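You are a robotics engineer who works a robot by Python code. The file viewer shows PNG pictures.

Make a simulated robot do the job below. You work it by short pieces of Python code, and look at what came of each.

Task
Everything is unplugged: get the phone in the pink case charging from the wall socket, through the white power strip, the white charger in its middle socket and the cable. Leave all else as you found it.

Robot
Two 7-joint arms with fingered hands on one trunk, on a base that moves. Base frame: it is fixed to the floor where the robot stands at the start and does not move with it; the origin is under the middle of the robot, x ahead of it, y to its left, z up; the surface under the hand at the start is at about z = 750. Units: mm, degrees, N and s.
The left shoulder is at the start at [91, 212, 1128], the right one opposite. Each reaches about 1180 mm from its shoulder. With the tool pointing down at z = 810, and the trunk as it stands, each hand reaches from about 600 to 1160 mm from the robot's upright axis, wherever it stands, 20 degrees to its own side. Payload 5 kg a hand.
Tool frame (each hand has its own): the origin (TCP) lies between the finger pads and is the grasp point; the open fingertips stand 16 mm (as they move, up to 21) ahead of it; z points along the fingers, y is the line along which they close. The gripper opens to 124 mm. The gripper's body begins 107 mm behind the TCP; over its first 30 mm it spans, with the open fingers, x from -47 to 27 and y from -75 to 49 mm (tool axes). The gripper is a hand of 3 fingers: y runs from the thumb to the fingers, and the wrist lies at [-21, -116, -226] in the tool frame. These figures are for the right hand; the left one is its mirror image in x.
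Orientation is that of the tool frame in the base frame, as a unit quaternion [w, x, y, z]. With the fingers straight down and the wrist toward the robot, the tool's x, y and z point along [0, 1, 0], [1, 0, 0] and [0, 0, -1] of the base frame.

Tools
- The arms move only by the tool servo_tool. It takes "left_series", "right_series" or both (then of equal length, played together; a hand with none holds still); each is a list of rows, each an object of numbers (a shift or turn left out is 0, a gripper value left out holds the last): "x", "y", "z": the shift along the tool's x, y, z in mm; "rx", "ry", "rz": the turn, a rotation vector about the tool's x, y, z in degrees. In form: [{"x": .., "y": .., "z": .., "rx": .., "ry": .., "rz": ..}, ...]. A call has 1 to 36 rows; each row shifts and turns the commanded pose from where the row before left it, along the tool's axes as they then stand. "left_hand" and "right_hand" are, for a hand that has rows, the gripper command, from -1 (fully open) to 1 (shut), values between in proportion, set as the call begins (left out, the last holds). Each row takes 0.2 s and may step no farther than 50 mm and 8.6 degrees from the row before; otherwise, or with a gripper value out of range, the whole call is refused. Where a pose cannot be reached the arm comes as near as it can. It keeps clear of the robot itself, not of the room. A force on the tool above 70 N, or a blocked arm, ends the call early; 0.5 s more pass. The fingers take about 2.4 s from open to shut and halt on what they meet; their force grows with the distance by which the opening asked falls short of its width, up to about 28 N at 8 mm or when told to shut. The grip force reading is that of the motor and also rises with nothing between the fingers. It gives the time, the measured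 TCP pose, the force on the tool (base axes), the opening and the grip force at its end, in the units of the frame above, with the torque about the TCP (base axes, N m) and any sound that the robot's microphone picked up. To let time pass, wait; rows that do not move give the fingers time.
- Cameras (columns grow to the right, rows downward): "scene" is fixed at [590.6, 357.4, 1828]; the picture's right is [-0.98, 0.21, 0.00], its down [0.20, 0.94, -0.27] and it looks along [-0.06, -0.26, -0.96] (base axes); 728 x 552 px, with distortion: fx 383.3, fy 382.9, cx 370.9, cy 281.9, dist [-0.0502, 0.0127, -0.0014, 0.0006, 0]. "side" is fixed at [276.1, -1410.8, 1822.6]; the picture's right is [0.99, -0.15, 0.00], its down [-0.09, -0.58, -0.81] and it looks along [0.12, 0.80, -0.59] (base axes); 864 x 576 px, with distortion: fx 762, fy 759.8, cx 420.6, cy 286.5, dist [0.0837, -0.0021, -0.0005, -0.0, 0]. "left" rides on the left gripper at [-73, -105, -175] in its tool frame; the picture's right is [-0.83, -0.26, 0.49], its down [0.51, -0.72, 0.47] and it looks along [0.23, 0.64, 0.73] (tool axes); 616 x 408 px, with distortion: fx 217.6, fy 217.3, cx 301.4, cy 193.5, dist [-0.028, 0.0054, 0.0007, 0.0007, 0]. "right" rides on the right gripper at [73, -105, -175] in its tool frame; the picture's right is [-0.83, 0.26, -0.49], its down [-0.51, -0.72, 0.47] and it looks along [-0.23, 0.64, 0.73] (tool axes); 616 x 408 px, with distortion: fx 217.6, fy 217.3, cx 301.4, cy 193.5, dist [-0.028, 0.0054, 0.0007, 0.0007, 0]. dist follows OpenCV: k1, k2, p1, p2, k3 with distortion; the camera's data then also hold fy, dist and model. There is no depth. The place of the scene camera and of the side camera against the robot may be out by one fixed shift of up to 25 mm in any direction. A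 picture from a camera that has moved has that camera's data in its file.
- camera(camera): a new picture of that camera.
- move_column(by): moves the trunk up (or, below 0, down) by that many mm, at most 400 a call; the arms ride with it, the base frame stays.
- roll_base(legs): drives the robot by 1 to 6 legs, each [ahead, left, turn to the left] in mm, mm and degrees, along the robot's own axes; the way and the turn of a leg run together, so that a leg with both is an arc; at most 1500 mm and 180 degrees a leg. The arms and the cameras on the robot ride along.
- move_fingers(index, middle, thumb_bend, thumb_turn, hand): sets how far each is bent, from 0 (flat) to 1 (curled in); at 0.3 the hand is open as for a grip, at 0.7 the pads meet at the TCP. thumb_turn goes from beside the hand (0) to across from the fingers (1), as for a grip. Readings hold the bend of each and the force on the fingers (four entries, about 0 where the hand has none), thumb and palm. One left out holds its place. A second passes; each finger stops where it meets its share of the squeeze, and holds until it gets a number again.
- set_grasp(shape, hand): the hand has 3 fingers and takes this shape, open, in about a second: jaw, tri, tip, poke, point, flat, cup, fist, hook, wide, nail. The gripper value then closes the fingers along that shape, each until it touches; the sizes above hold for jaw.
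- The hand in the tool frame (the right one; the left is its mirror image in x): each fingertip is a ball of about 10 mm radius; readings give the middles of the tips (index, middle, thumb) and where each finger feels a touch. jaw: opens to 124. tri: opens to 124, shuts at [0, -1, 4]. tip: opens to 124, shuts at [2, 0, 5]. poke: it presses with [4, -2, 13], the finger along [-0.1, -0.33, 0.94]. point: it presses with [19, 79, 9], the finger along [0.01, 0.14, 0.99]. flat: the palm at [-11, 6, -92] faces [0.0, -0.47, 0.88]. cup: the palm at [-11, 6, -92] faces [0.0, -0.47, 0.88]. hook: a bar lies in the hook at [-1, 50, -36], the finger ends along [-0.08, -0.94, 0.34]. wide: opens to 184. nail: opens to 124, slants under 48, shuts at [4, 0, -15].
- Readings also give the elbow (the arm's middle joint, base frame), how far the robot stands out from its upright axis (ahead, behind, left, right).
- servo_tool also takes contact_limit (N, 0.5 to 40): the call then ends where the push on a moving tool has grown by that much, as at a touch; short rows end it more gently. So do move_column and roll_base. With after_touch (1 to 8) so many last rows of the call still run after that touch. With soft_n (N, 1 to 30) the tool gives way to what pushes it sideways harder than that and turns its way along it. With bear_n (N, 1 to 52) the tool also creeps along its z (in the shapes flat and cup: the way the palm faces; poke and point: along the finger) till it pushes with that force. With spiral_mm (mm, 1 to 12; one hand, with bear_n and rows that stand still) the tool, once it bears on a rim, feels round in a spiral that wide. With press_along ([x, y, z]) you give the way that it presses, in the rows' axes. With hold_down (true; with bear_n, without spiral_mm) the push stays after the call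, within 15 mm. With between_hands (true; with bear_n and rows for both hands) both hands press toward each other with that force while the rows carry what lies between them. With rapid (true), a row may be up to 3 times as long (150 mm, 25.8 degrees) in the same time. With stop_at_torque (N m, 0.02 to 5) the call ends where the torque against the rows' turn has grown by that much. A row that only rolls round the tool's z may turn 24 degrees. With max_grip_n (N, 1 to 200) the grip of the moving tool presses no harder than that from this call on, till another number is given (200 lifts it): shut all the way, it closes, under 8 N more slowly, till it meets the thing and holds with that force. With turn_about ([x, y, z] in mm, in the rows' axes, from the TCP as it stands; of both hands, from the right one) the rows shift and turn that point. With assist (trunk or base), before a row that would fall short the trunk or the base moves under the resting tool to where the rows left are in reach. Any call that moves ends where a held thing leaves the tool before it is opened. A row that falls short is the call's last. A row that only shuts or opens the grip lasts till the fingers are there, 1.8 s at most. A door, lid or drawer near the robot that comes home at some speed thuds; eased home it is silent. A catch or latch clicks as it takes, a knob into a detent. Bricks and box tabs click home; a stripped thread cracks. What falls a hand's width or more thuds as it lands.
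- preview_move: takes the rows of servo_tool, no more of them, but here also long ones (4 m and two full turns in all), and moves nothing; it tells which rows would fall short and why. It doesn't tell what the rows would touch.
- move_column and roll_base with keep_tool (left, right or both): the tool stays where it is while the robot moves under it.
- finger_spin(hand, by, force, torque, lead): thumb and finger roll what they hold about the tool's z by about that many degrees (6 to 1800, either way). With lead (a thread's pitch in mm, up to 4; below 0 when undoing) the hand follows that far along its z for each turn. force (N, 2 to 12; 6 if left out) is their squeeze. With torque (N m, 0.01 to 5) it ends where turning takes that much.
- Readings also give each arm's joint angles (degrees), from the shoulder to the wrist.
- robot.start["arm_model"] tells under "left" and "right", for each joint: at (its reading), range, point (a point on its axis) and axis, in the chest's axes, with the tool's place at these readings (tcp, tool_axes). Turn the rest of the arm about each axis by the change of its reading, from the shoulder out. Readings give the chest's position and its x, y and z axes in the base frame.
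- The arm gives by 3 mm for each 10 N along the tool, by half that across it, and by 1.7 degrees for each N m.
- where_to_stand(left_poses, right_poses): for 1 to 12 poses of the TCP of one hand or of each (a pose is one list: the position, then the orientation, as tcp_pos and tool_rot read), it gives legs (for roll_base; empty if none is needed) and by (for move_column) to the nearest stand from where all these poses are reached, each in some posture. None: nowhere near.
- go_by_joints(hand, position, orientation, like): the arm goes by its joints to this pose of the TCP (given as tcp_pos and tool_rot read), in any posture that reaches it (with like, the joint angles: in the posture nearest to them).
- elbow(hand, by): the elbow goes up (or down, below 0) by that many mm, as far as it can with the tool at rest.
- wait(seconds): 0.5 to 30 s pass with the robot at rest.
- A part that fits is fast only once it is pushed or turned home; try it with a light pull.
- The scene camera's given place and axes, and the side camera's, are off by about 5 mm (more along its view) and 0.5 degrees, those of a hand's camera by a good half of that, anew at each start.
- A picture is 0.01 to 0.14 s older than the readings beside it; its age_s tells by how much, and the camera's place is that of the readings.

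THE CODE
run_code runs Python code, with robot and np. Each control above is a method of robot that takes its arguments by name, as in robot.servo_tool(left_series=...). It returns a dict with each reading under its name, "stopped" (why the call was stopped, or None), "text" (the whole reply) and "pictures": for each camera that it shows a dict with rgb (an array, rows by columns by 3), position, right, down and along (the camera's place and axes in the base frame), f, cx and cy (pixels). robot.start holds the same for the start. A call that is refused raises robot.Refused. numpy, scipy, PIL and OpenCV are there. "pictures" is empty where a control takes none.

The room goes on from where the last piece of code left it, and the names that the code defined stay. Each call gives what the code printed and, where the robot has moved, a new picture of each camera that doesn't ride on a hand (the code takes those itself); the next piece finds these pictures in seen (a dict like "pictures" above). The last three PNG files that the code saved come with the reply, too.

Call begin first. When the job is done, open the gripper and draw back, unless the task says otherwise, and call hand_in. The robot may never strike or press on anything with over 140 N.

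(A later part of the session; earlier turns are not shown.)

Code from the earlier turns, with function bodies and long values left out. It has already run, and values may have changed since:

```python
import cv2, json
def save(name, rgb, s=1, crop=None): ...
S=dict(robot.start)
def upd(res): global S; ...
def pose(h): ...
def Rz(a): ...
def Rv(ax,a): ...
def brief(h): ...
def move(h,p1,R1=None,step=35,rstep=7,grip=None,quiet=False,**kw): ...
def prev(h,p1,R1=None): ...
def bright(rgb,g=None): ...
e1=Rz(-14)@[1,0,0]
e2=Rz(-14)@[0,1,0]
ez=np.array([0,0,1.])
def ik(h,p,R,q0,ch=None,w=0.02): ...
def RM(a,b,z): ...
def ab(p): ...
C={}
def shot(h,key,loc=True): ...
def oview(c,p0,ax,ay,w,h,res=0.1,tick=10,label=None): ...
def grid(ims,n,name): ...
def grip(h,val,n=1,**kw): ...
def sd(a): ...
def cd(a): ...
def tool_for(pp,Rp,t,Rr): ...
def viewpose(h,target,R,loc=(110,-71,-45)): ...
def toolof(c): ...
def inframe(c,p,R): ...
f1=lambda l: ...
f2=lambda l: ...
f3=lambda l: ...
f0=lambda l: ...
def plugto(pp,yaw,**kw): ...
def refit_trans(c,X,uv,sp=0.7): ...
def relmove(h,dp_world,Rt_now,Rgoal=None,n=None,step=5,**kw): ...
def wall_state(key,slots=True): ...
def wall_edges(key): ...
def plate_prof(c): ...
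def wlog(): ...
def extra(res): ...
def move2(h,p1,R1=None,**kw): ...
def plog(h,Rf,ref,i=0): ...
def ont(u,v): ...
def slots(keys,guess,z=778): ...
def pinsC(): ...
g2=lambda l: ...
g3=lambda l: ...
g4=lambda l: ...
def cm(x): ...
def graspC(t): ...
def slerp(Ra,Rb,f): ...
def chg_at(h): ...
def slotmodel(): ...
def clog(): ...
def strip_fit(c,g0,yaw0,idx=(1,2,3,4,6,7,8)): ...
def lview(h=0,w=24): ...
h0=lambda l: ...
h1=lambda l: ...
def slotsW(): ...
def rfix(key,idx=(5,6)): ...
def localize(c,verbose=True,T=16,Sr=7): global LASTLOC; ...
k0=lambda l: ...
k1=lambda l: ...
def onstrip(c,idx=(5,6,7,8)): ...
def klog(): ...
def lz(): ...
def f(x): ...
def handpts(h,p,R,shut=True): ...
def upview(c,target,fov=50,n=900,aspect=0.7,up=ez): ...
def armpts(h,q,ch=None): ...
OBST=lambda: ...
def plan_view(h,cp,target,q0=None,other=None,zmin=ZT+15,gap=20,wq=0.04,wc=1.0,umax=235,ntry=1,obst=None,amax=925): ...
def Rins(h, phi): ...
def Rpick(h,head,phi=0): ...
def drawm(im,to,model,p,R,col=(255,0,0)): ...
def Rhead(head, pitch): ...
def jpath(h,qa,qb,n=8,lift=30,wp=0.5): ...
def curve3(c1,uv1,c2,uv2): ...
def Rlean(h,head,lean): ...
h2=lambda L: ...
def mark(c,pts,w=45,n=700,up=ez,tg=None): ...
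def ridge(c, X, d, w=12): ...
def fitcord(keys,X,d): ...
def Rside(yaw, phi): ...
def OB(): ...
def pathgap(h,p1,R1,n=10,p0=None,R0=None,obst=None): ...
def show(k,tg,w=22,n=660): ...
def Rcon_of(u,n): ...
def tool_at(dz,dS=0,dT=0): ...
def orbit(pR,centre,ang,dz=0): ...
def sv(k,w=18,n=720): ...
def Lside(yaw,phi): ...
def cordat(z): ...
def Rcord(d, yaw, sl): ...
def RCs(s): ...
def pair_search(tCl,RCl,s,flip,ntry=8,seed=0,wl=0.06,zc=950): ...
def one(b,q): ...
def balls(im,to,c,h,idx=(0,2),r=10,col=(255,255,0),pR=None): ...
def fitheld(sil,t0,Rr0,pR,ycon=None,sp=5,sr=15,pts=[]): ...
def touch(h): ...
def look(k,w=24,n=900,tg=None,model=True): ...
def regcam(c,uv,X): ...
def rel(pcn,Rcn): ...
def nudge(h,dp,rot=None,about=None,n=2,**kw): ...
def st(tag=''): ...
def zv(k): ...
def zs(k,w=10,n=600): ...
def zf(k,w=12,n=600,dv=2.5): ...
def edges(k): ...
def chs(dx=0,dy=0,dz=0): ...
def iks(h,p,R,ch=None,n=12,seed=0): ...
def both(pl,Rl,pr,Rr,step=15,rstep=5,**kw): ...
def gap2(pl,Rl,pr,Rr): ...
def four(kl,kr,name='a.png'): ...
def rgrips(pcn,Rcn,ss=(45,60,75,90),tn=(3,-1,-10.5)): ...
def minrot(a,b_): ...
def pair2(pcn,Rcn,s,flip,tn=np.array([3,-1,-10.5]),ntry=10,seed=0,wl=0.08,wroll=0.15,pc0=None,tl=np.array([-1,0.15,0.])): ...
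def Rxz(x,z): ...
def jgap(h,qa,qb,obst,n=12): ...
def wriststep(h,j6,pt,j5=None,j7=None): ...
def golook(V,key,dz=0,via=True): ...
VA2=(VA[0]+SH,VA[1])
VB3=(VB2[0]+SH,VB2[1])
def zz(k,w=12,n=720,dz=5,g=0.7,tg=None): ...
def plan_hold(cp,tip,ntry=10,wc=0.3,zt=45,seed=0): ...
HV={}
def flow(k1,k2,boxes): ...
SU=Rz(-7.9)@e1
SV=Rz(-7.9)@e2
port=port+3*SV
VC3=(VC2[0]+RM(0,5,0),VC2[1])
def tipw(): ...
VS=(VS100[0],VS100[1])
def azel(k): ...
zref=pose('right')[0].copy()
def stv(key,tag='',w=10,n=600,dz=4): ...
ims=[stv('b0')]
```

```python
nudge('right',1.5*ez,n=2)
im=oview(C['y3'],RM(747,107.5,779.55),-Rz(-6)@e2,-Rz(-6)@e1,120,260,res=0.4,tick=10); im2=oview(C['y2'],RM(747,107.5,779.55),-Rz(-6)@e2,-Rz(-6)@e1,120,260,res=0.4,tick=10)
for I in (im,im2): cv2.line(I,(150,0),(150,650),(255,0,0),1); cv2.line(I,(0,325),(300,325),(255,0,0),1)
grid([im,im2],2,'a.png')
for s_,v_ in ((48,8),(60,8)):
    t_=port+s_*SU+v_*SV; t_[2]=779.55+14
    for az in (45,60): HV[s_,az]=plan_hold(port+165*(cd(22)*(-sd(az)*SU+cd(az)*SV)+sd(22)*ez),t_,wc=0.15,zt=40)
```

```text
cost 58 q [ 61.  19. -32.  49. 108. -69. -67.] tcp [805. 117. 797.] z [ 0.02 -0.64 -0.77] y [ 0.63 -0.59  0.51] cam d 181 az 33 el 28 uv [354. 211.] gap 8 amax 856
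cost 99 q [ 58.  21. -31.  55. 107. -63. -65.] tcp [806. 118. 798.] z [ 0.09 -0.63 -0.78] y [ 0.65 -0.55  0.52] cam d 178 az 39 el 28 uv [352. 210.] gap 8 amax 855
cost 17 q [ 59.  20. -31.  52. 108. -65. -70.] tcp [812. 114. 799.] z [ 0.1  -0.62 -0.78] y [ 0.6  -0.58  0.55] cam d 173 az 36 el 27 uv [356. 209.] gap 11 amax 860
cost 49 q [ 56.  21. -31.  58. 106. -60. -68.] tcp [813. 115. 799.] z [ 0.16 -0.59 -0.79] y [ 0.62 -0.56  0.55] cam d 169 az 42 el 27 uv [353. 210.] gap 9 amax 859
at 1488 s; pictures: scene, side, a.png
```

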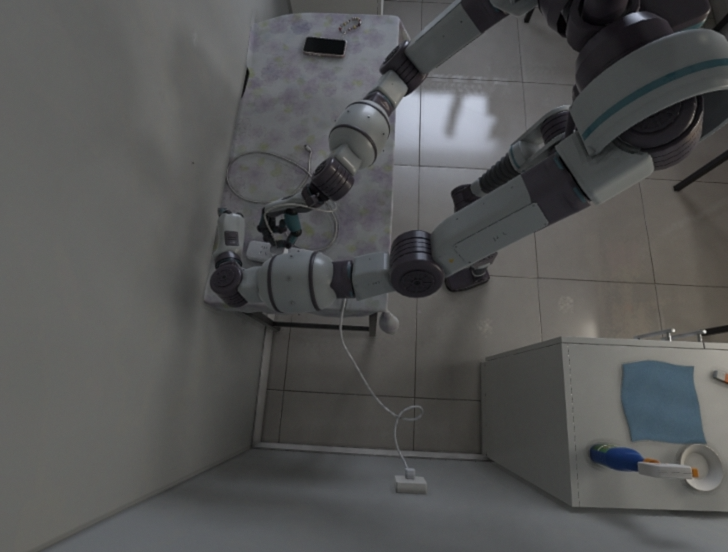

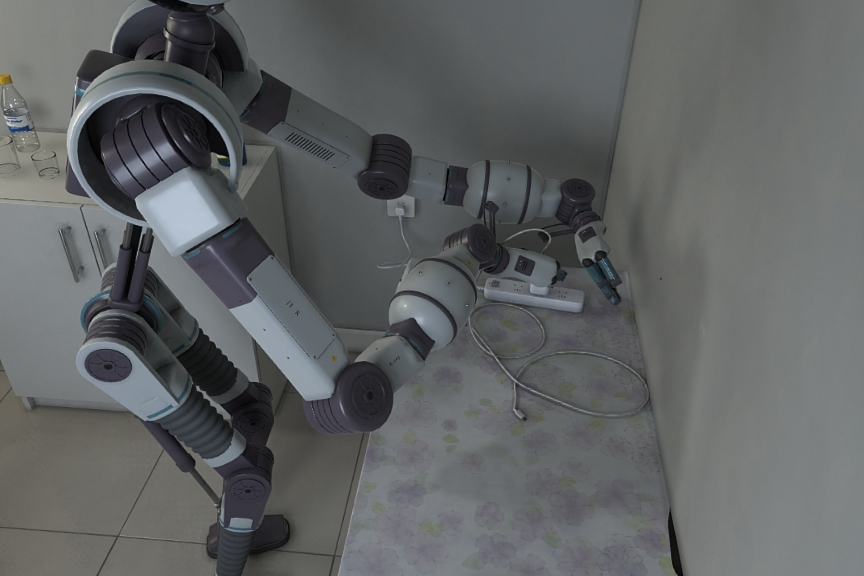

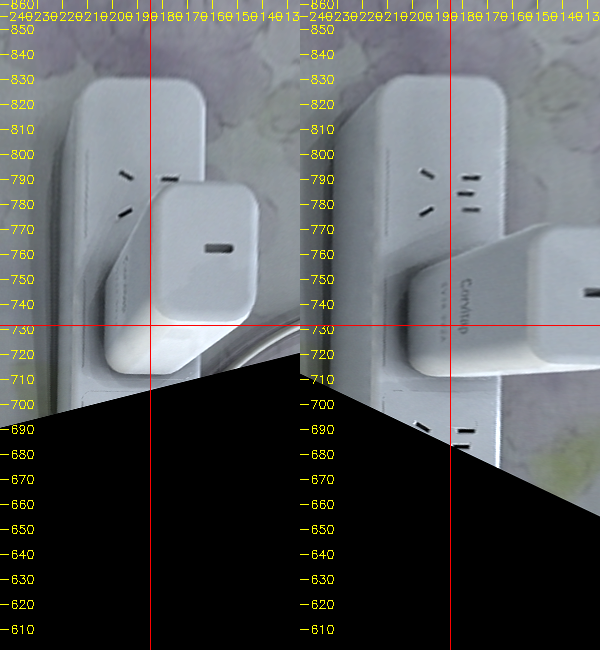

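```python
def to_view(V,key,dz=0):
    move('left',pose('left')[0]+22*ez+RM(0,12,0),step=12,quiet=True)
    g_=pathgap('left',V[0]+(dz+22)*ez+RM(0,12,0),V[1]); assert g_>10
    move('left',V[0]+(dz+22)*ez+RM(0,12,0),V[1],step=20,rstep=6,quiet=True)
    move('left',V[0]+dz*ez,V[1],step=12,quiet=True); upd(robot.wait(seconds=0.5)); shot('left',key,loc=False); azel(key); print(np.round(S['left_joint angles']))
nudge('right',2.2*SU+1.0*SV-1.0*ez,n=3); i0=stv('b3')
VF=(VC3[0]+RM(0,-8,0),VC3[1])
to_view(VF,'b4',dz=0)
grid([i0,zz('b4',w=10,n=600,dz=4)[0]],2,'a.png'); print(S['right_fingertips'])
```

```text
b3  dS 1.9 dV -1.3 dz -2.4 F S -0.2 V 0.2 z 0.5 ['right_touch: [[5.0, 0.1, -13.5], -, [4.9, -4.6, -14.6]]'] [6.5, 7.4, -13.8] [4.0, -12.7, -15.4]
path gap 47 zmin 795 amax 927 rot 53
b4 d 113 az 53.1 el 28.0
[ 52.  24. -34.  76.  53. -31. -44.]
[[6.0, 7.3, -15.5], [-12.3, -3.0, -70.5], [3.0, -14.0, -17.1]]
at 1498 s; pictures: scene, side, a.png
```

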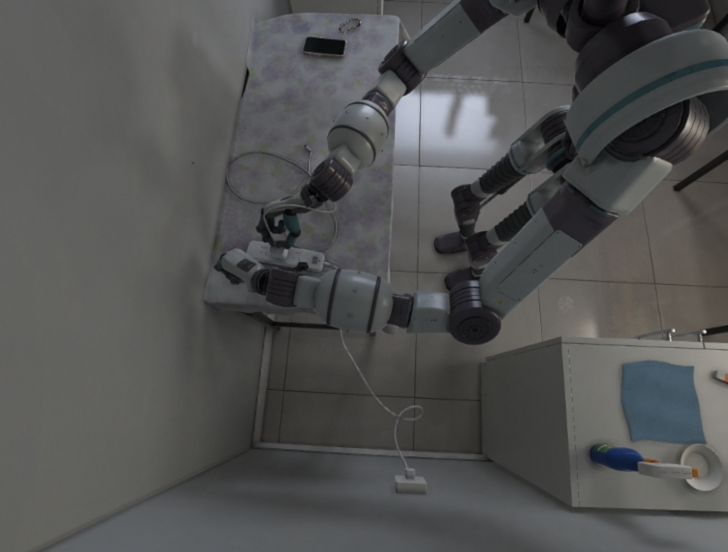

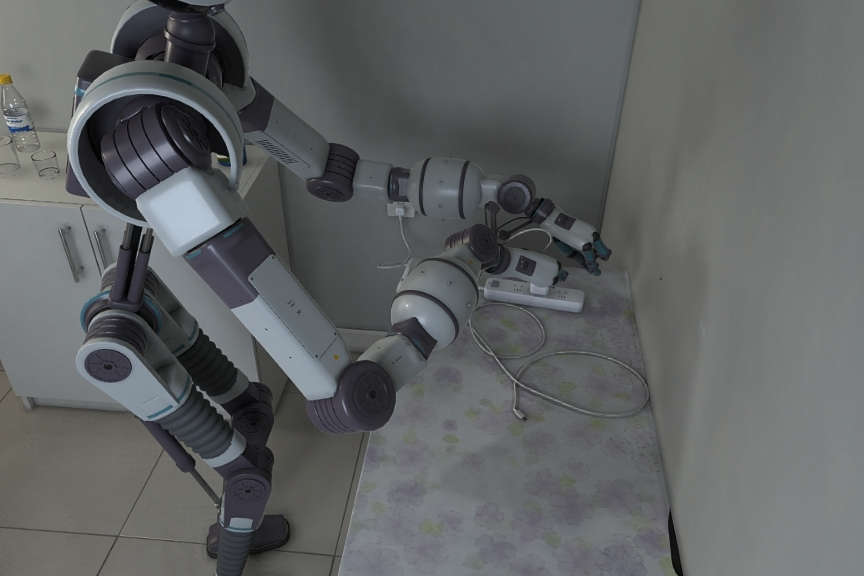

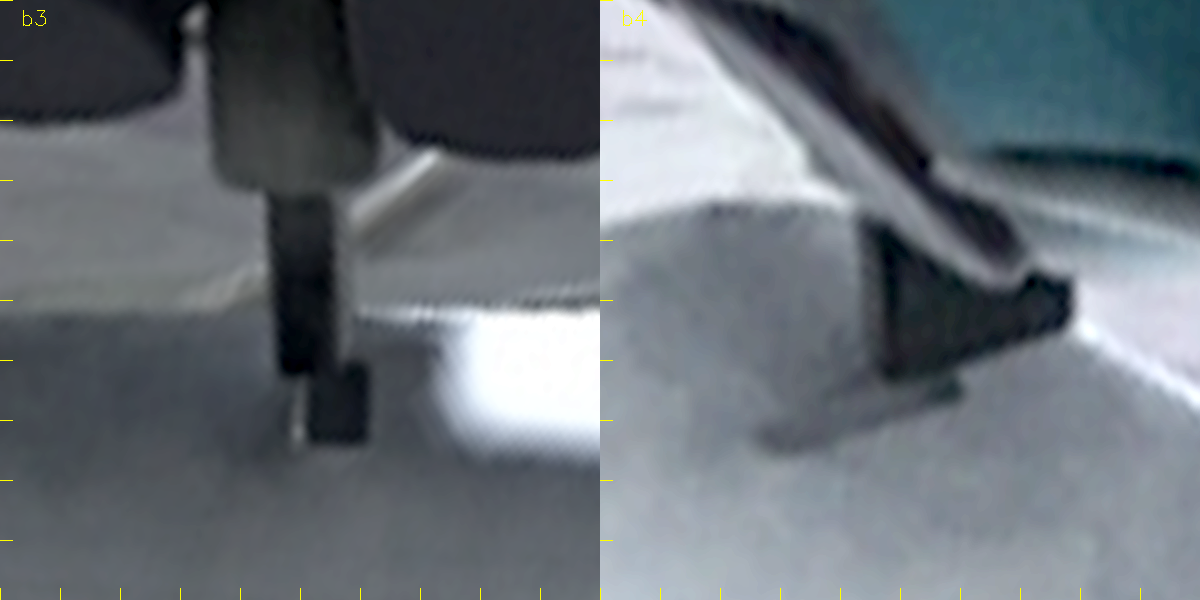

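```python
nudge('right',2.0*ez+4.2*SV-0.6*SU,Rv(SU,3),about=tipw(),n=5)
ims=[]
for i in range(6):
    ims.append(stv('c%d'%i)); print('    ',S['right_finger forces'],S['right_bend']); upd(robot.wait(seconds=2.5))
grid(ims,3,'a.png')
```

```text
c0  dS 0.6 dV 3.5 dz 1.8 F S 0.0 V -0.2 z -0.2 ['right_touch: [[5.0, 0.0, -14.3], -, [4.6, -6.3, -16.3]]'] [6.0, 7.3, -15.5] [3.0, -14.0, -17.1]
     [13.1, 0.0, 0.0, 0.0, 12.5, 0.1] [0.76, 1.0, 0.5, 1.0]
c1  dS 0.6 dV 3.5 dz 1.8 F S -0.0 V -0.3 z 0.1 ['right_touch: [[5.3, 0.2, -14.1], -, [5.1, -5.4, -16.0]]'] [6.0, 7.3, -15.5] [3.0, -14.0, -17.1]
     [13.0, 0.0, 0.0, 0.1, 12.5, 0.0] [0.76, 1.0, 0.5, 1.0]
c2  dS 0.6 dV 3.5 dz 1.8 F S 0.3 V 0.1 z -0.0 ['right_touch: [[6.2, -0.2, -14.9], -, [4.4, -6.0, -16.6]]'] [8.0, 7.1, -15.2] [3.6, -13.1, -17.5]
     [11.0, 0.0, 0.0, 0.0, 10.8, 0.0] [0.76, 1.0, 0.51, 1.0]
c3  dS 0.6 dV 3.5 dz 1.8 F S 0.1 V 0.3 z -0.0 ['right_touch: [[5.7, 0.8, -15.1], -, [6.2, -5.6, -15.7]]'] [8.0, 7.1, -15.2] [3.6, -13.2, -16.8]
     [12.4, 0.0, 0.0, 0.1, 12.0, 0.0] [0.76, 1.0, 0.51, 1.0]
c4  dS 0.6 dV 3.5 dz 1.8 F S 0.1 V 0.2 z -0.3 ['right_touch: [[5.6, -0.5, -15.6], -, [5.9, -5.4, -15.7]]'] [8.0, 7.1, -15.2] [3.6, -13.2, -16.8]
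     [12.4, 0.0, 0.0, 0.0, 12.0, 0.0] [0.76, 1.0, 0.51, 1.0]
c5  dS 0.6 dV 3.5 dz 1.8 F S -0.0 V 0.1 z 0.2 ['right_touch: [[6.8, -0.5, -15.7], -, [5.9, -5.0, -15.9]]'] [8.0, 7.1, -15.2] [3.6, -13.2, -16.8]
     [12.4, 0.0, 0.0, 0.0, 11.9, 0.0] [0.76, 1.0, 0.51, 1.0]
at 1525 s; pictures: scene, side, a.png
```

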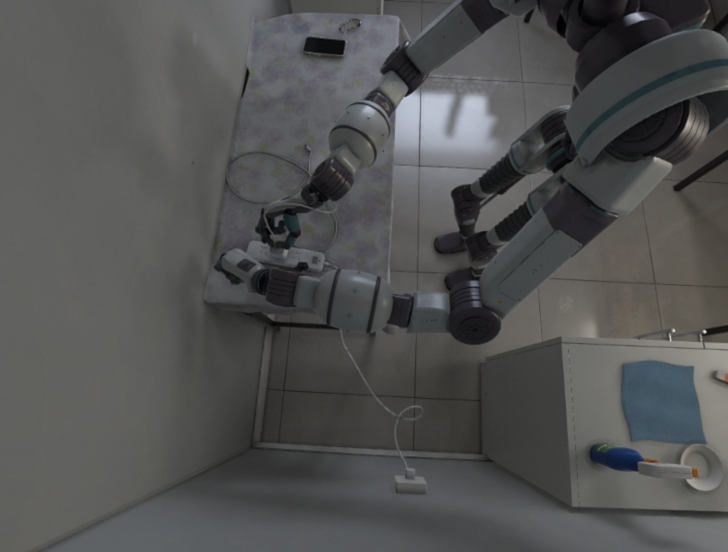

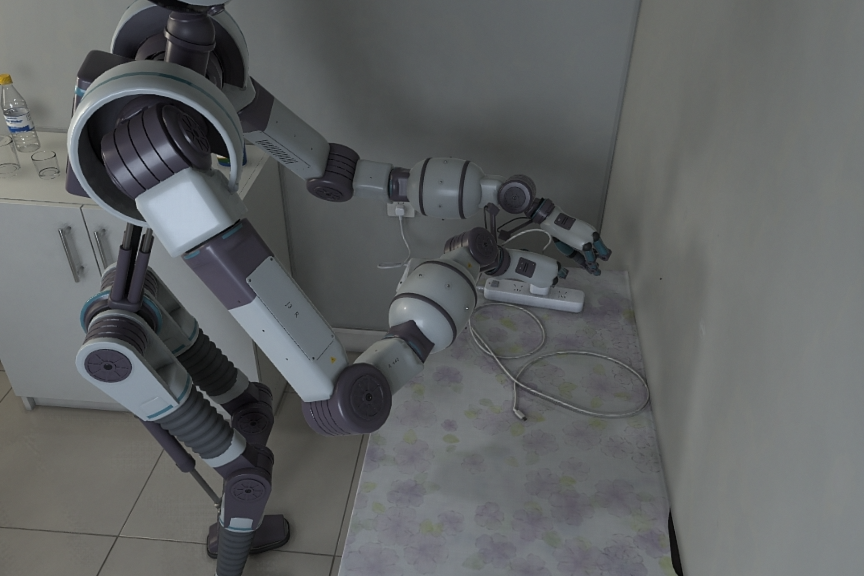

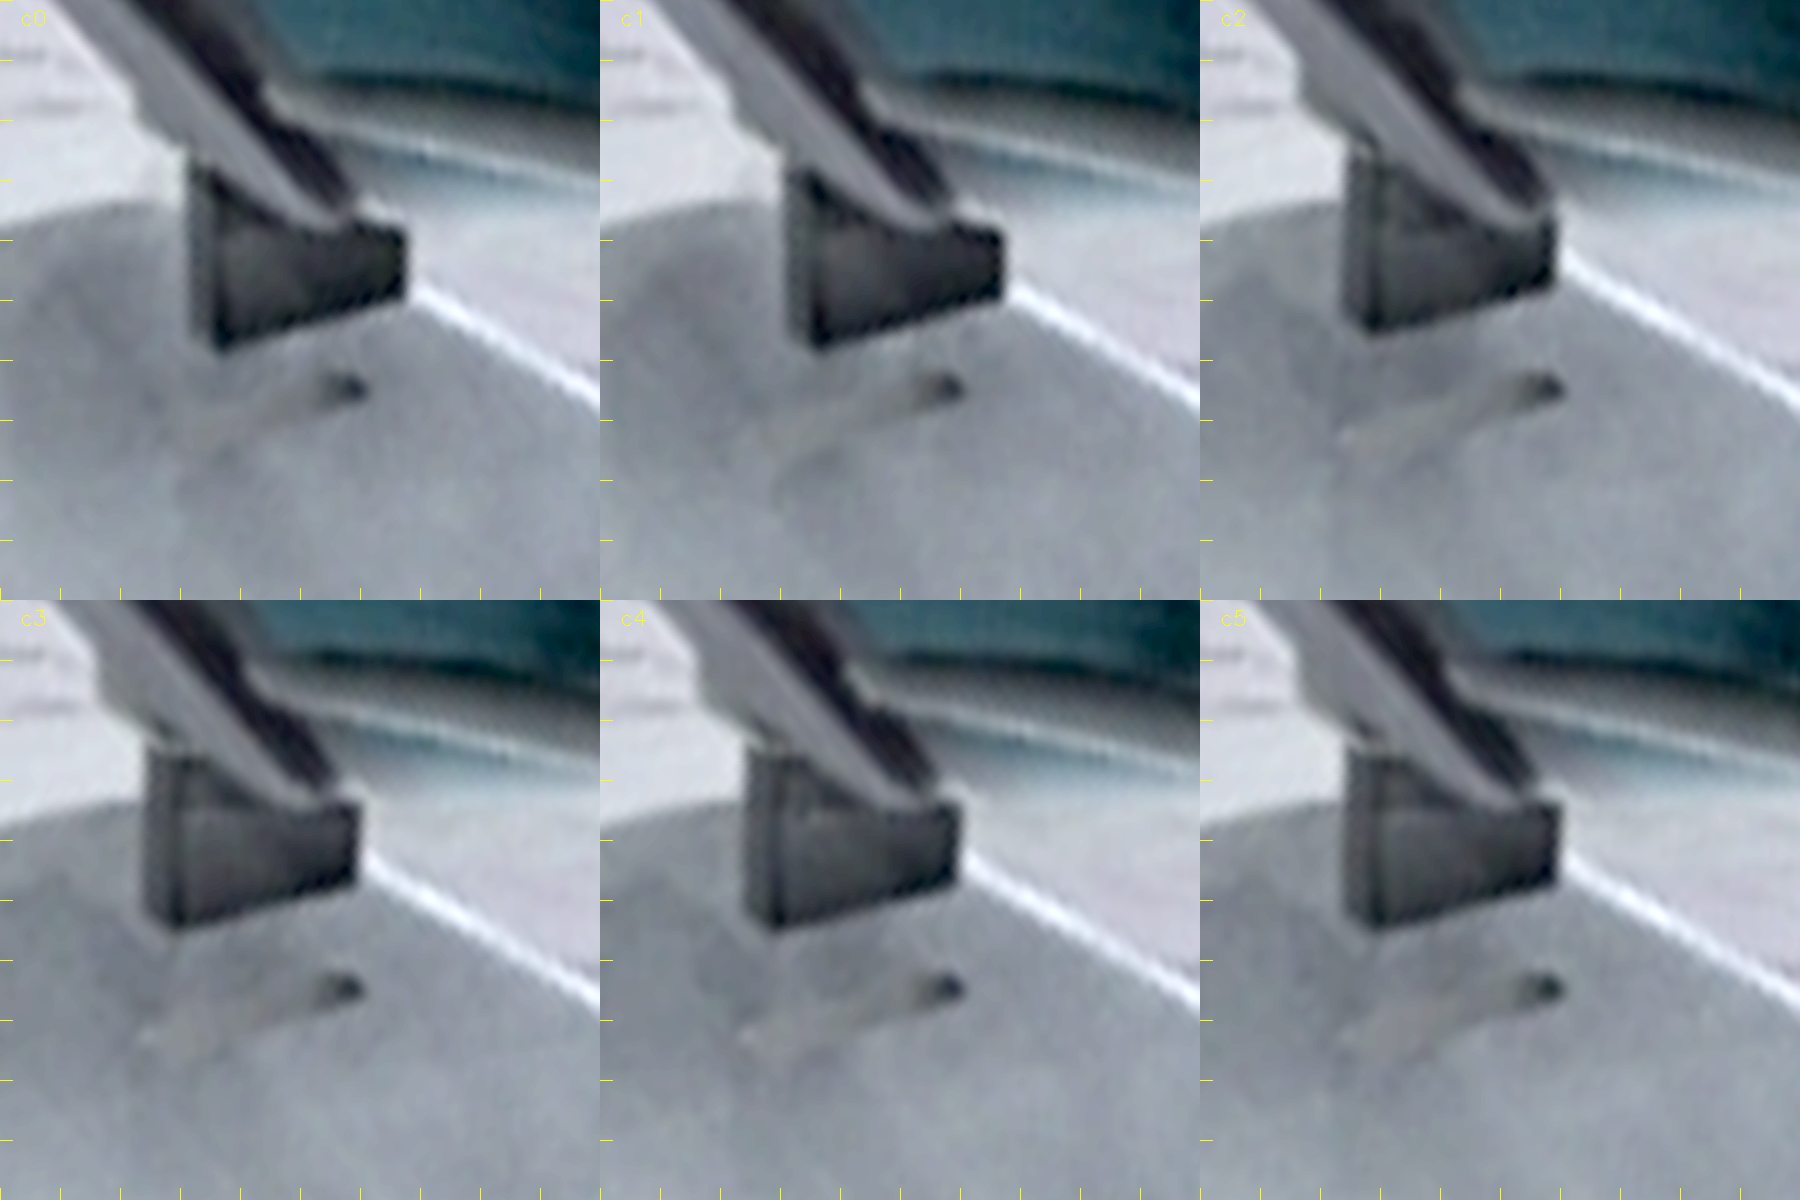

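```python
to_view(VS,'c6',dz=4)
grid([zz('c6',w=10,n=600,dz=4)[0],zz('c6',w=20,n=600,dz=12)[0]],2,'a.png'); print(S['right_fingertips'],S['right_finger forces'])
```

```text
path gap 42 zmin 794 amax 925 rot 53
c6 d 102 az -0.1 el 20.6
[  69.   10.  -32.   39.  106.  -70. -124.]
[[5.1, 6.5, -14.1], [-12.3, -3.0, -70.5], [3.6, -13.2, -16.8]] [12.3, 0.1, 0.1, 0.0, 12.1, 0.0]
at 1533 s; pictures: scene, side, a.png
```

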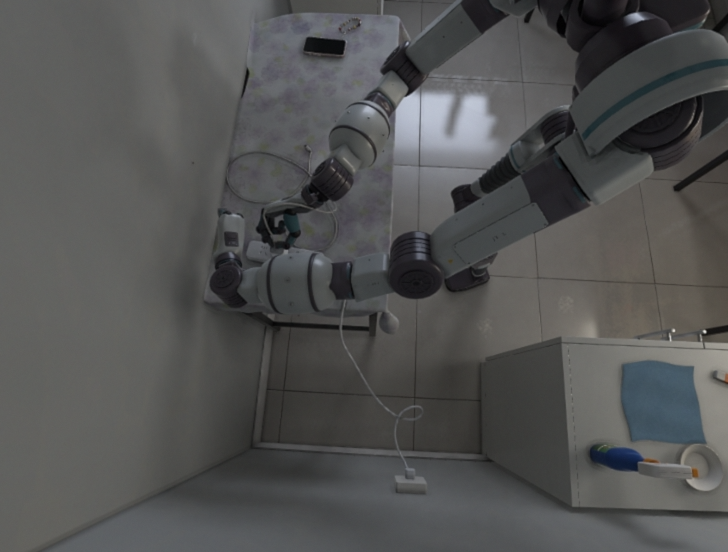

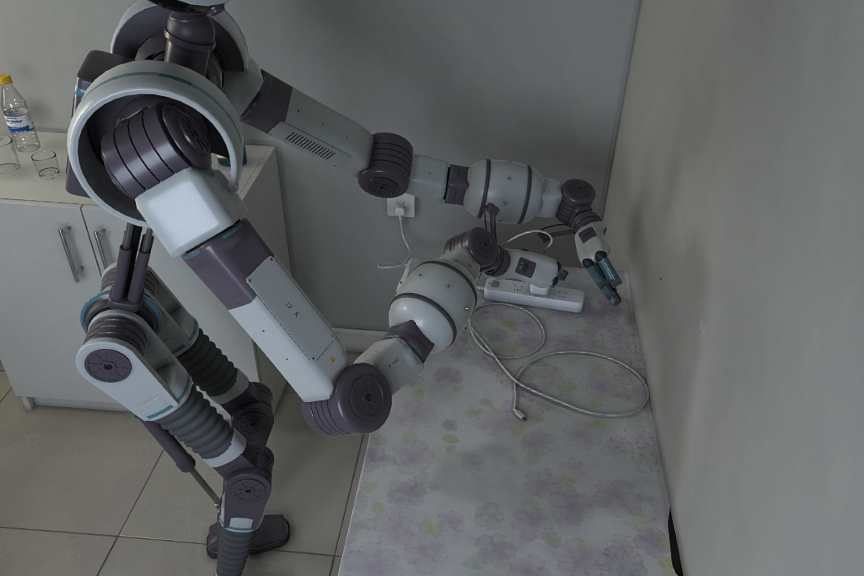

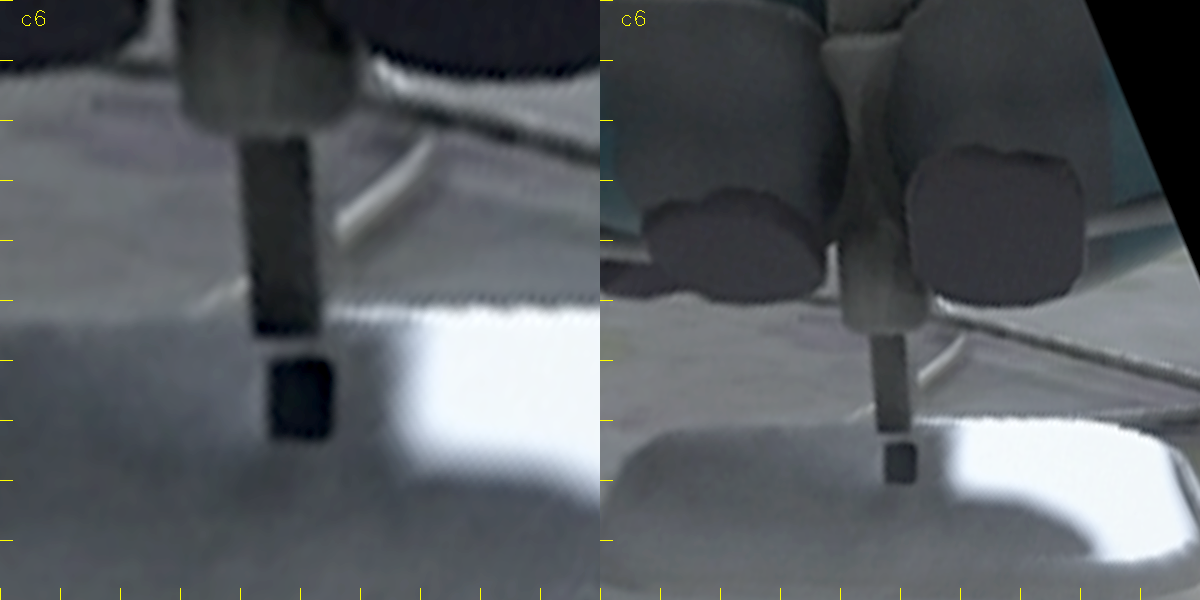

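```python
def meas(k):
    im=upview(C[k],port+4*ez,10,n=600,aspect=1.0)[0].astype(float).mean(2)
    def cen(y0,y1,x0=180,x1=420):
        p=im[y0:y1].mean(0); s=np.convolve(p,np.ones(61)/61,'same'); i=x0+np.argmin(s[x0:x1]); lo=p[i-15:i+15].mean()
        L=p[i-65:i-48].mean(); Rr=p[i+48:i+65].mean(); xl=i; xr=i
        while p[xl]<(lo+L)/2 and xl>i-60: xl-=1
        while p[xr]<(lo+Rr)/2 and xr<i+60: xr+=1
        return (xl+xr)/2,xr-xl
    return cen(255,295),cen(405,430)
print(meas('c6'))
nudge('right',-0.4*SU-1.0*ez-0.3*SV,Rv(SV,-3),about=tipw(),n=4); ims=[stv('d0')]; print(meas('d0'))
nudge('right',-1.2*ez,n=2); ims.append(stv('d1')); print(meas('d1'))
grid(ims,2,'a.png')
```

```text
((np.float64(284.0), np.int64(72)), (np.float64(300.5), np.int64(69)))
d0  dS 0.0 dV 3.7 dz 1.1 F S 0.4 V 0.2 z 0.4 ['right_touch: [[4.2, 0.0, -14.5], -, [5.0, -4.7, -16.4]]'] [5.1, 6.5, -14.1] [3.6, -13.2, -16.8]
((np.float64(318.5), np.int64(73)), (np.float64(301.5), np.int64(65)))
d1  dS -0.1 dV 2.7 dz -0.5 F S -0.4 V -0.3 z 0.8 ['right_touch: [[6.0, 0.1, -13.6], -, [4.6, -5.7, -14.8]]'] [7.3, 7.5, -14.2] [4.4, -13.6, -16.5]
((np.float64(288.0), np.int64(72)), (np.float64(293.5), np.int64(63)))
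at 1540 s; pictures: scene, side, a.png
```

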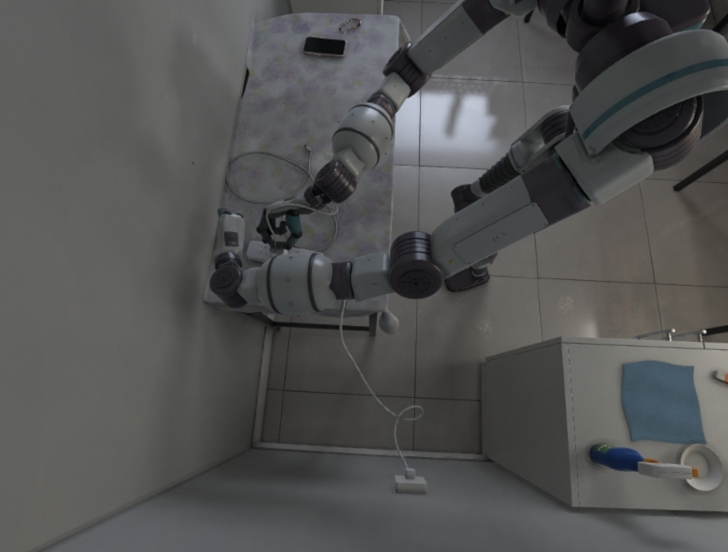

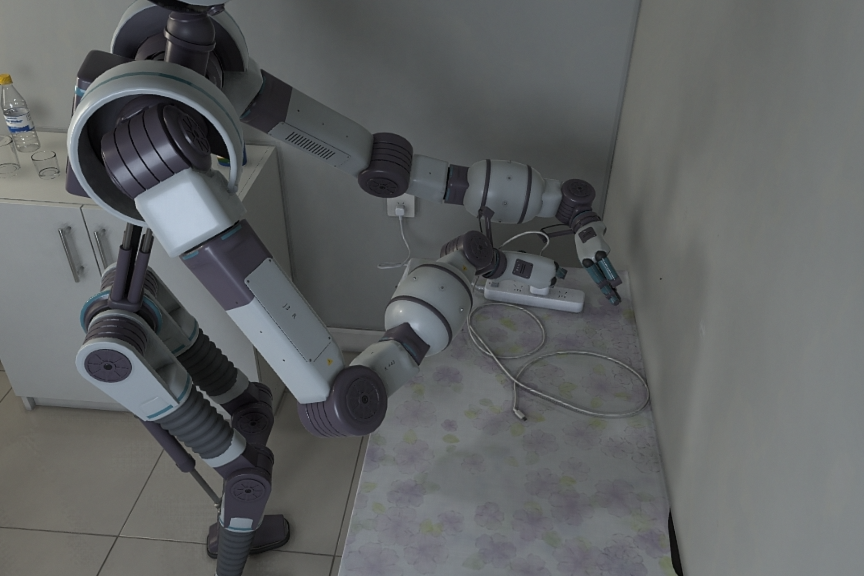

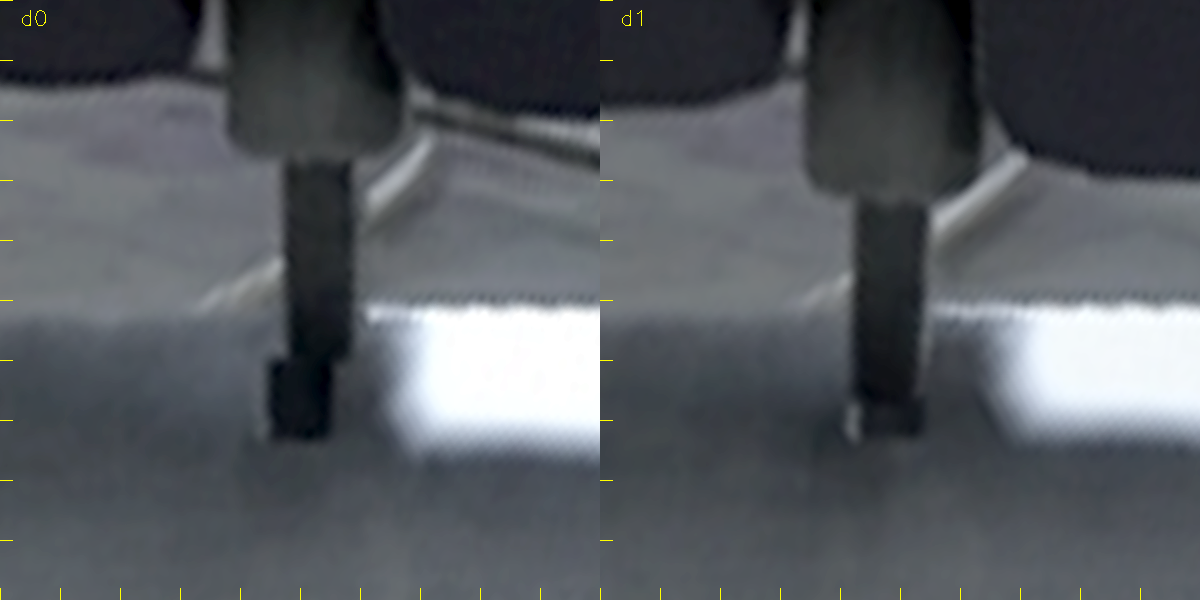

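```python
ims=[]
for i in range(3):
    nudge('right',-0.8*ez,n=2); ims.append(stv('d%d'%(i+2)))
    if S['right_mean force'][2]>4: break
grid(ims,3,'a.png'); flow('d0','d%d'%(i+2),{'slots':(410,195,465,255),'text':(480,95,585,175),'table':(345,300,380,380)})
```

```text
d2  dS -0.0 dV 2.5 dz -0.8 F S 0.3 V 0.5 z 1.9 ['right_touch: [[5.9, -0.3, -13.7], -, [4.4, -4.8, -14.8]]'] [7.3, 7.5, -14.2] [4.4, -13.6, -16.5]
d3  dS -0.1 dV 2.4 dz -0.9 F S -0.0 V 0.8 z 3.0 ['right_touch: [[5.6, 0.4, -14.1], -, [5.0, -5.2, -15.7]]'] [7.3, 7.5, -14.2] [4.4, -13.6, -16.5]
d4  dS -0.2 dV 2.5 dz -1.3 F S 0.2 V 0.7 z 4.3 ['right_touch: [[5.9, 0.8, -13.7], -, [4.9, -4.9, -16.3]]'] [7.3, 7.5, -14.2] [4.4, -13.6, -16.5]
   slots [0.  0.8] 0.99;   text [-1.   1.2] 0.99;   table [0.  0.2] 0.96;
at 1547 s; pictures: scene, side, a.png
```

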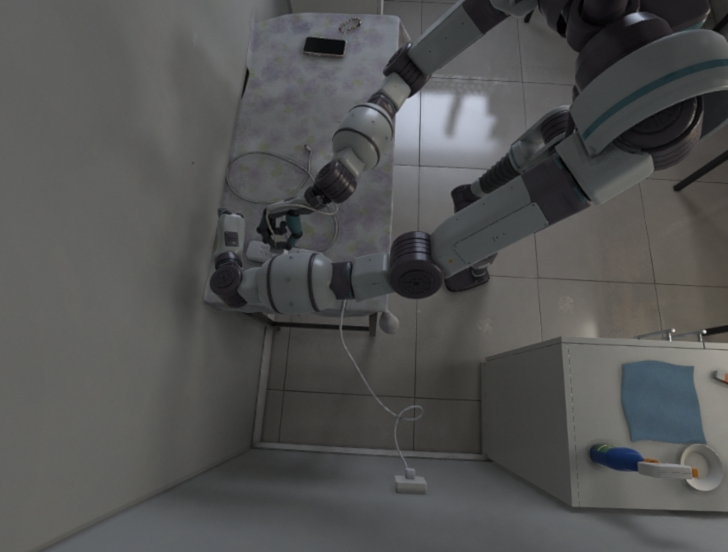

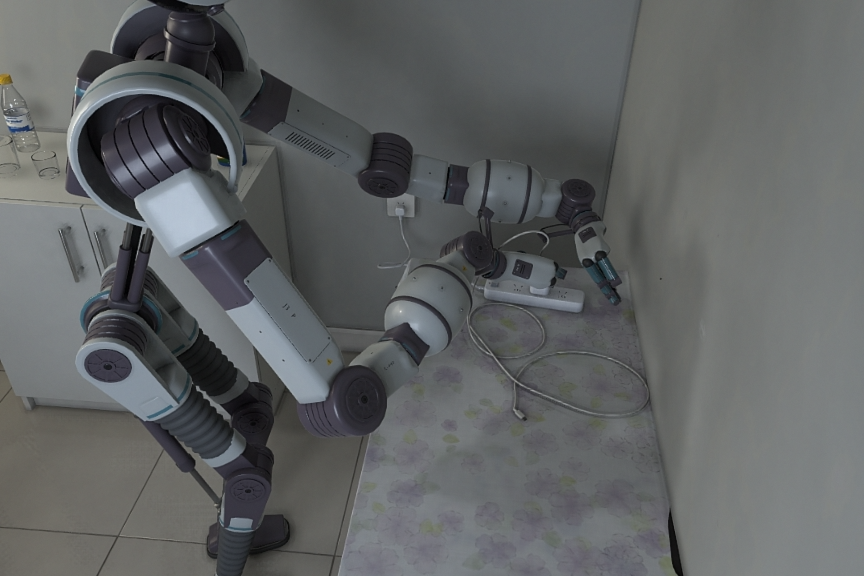

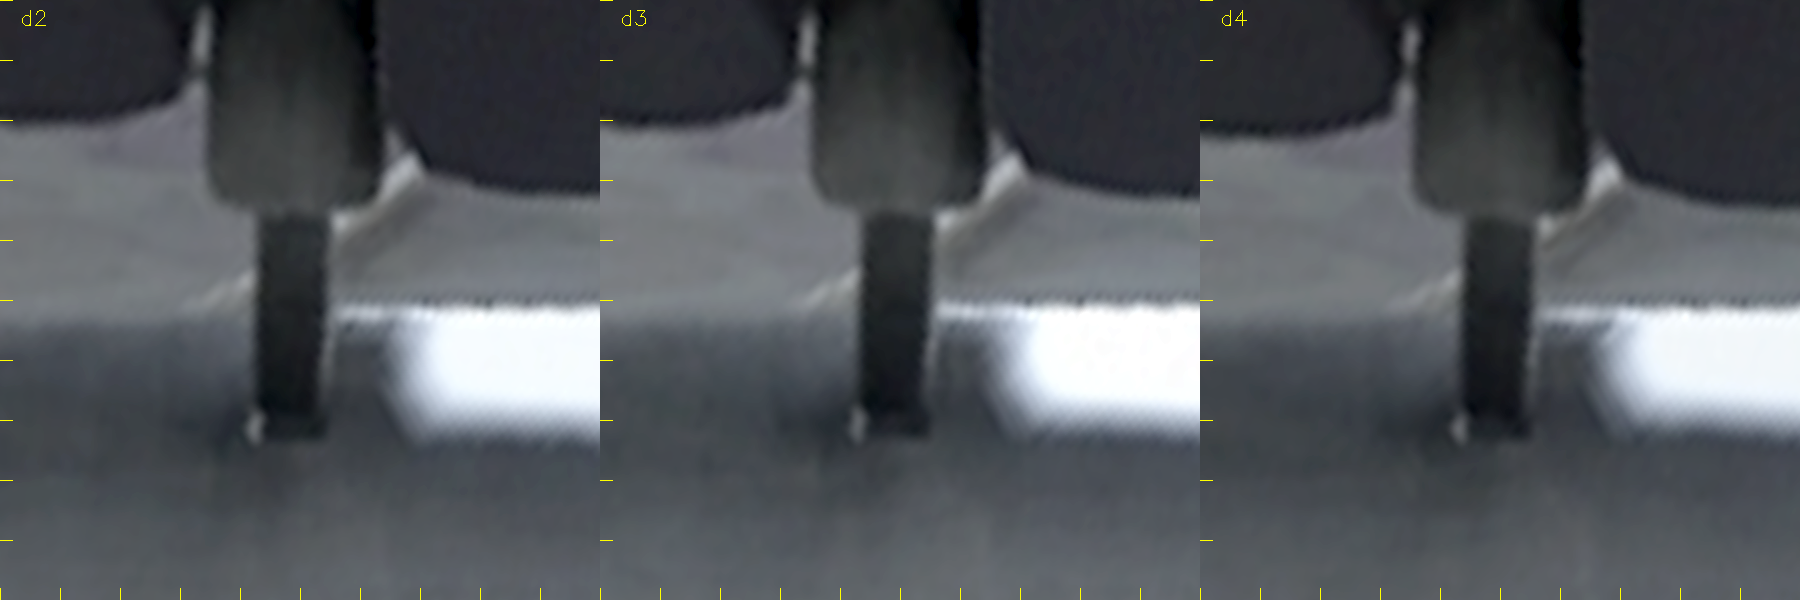

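```python
VG=(VB3[0]+RM(-2,22,0),slerp(VB3[1],VF[1],0.25))
to_view(VF,'d5',dz=-6); i1=zz('d5',w=10,n=700,dz=3)[0]
print(ab(handpts('left',*VG)[0][10]))
to_view(VG,'d6',dz=0); i2=zz('d6',w=10,n=700,dz=3)[0]
grid([i1,i2],2,'a.png'); stv('d7');
```

```text
path gap 46 zmin 789 amax 926 rot 53
d5 d 111 az 51.5 el 25.4
[ 54.  26. -39.  74.  55. -29. -42.]
[660.72 160.46 845.97]
path gap 45 zmin 788 amax 912 rot 21
d6 d 102 az 69.3 el 13.6
[ 41.  18. -22.  80.  32. -21. -24.]
d7  dS 0.4 dV 2.5 dz -1.7 F S 0.6 V 0.5 z 3.8 ['right_touch: [[5.0, 0.3, -13.9], -, [5.2, -5.0, -16.6]]'] [6.8, 6.8, -14.3] [4.6, -13.3, -16.1]
at 1561 s; pictures: scene, side, a.png
```

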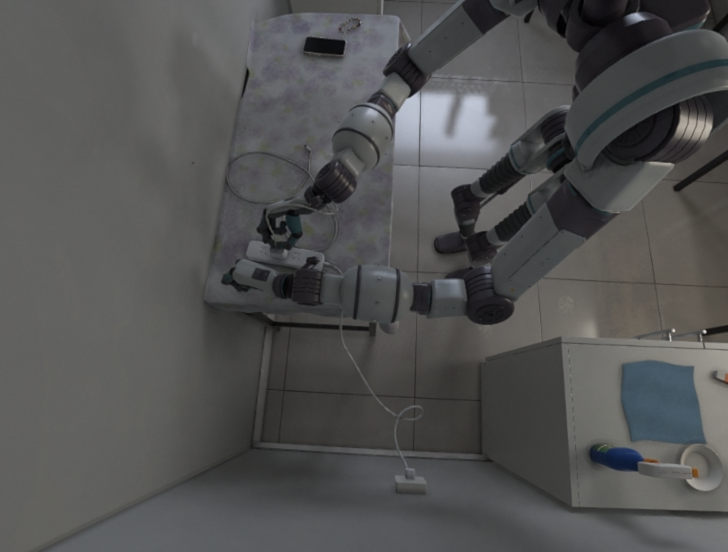

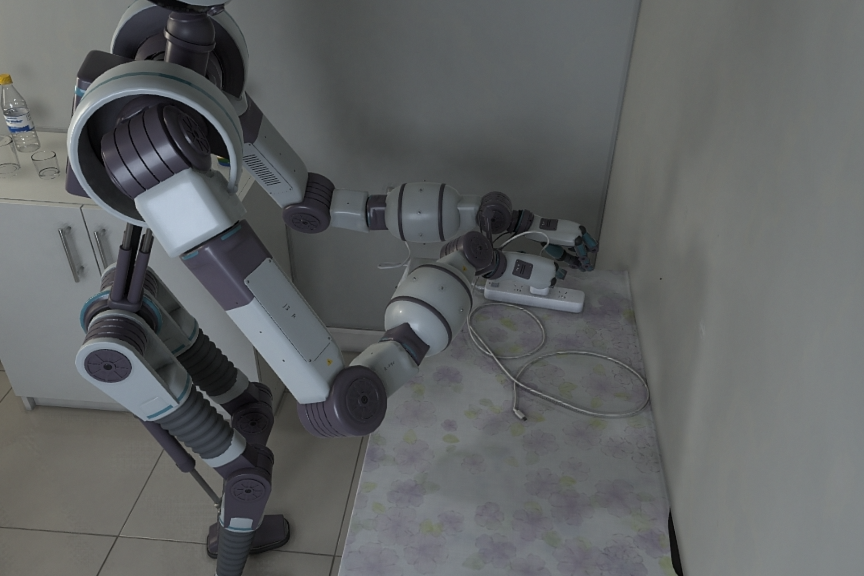

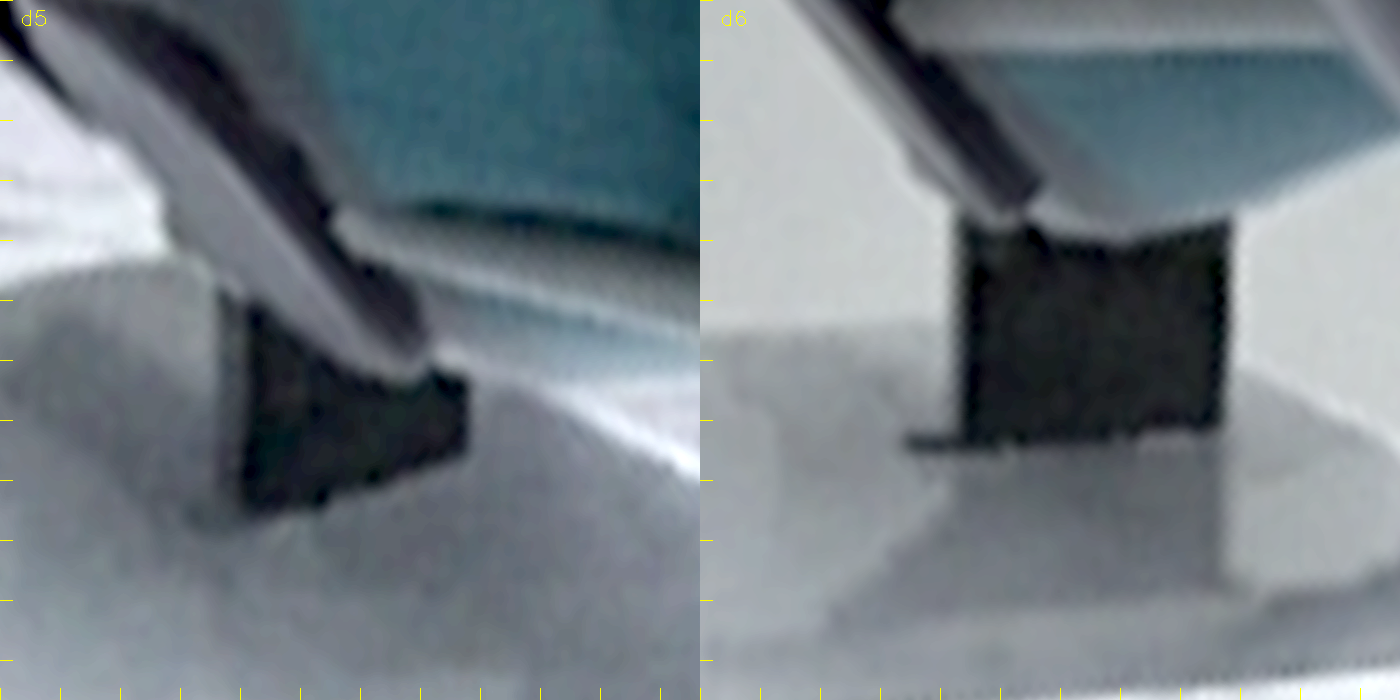

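```python
ims=[stv('e0',w=12,dz=4)]
for i in range(3):
    nudge('right',-1.2*ez,n=2); ims.append(stv('e%d'%(i+1),w=12,dz=4))
    F=np.array(S['right_mean force'])
    if F[2]>9 or np.hypot(F[0],F[1])>2.5: break
grid(ims,2,'a.png'); print(S.get('heard') if 'heard' in S['text'] else '')
```

```text
e0  dS 0.4 dV 2.5 dz -1.7 F S 0.5 V 0.6 z 4.2 ['right_touch: [[4.9, 0.4, -14.2], -, [4.8, -4.9, -16.1]]'] [6.8, 6.8, -14.3] [4.6, -13.3, -16.1]
e1  dS 0.3 dV 2.6 dz -1.7 F S 0.2 V 0.7 z 5.4 ['right_touch: [[5.9, -0.6, -14.4], -, [5.0, -5.3, -16.5]]'] [6.8, 6.8, -14.3] [4.6, -13.3, -16.1]
e2  dS 0.2 dV 2.9 dz -2.3 F S 0.9 V 1.5 z 8.1 ['right_touch: [[6.3, -0.3, -13.3], -, [5.8, -4.5, -16.3]]'] [6.8, 6.8, -14.3] [4.1, -13.3, -16.8]
e3  dS 0.4 dV 2.5 dz -3.4 F S 0.5 V 1.5 z 9.4 ['right_touch: [[5.5, -0.2, -15.3], -, [4.6, -5.2, -15.0]]'] [6.8, 6.8, -14.3] [4.1, -13.3, -16.8]
at 1570 s; pictures: scene, side, a.png
```

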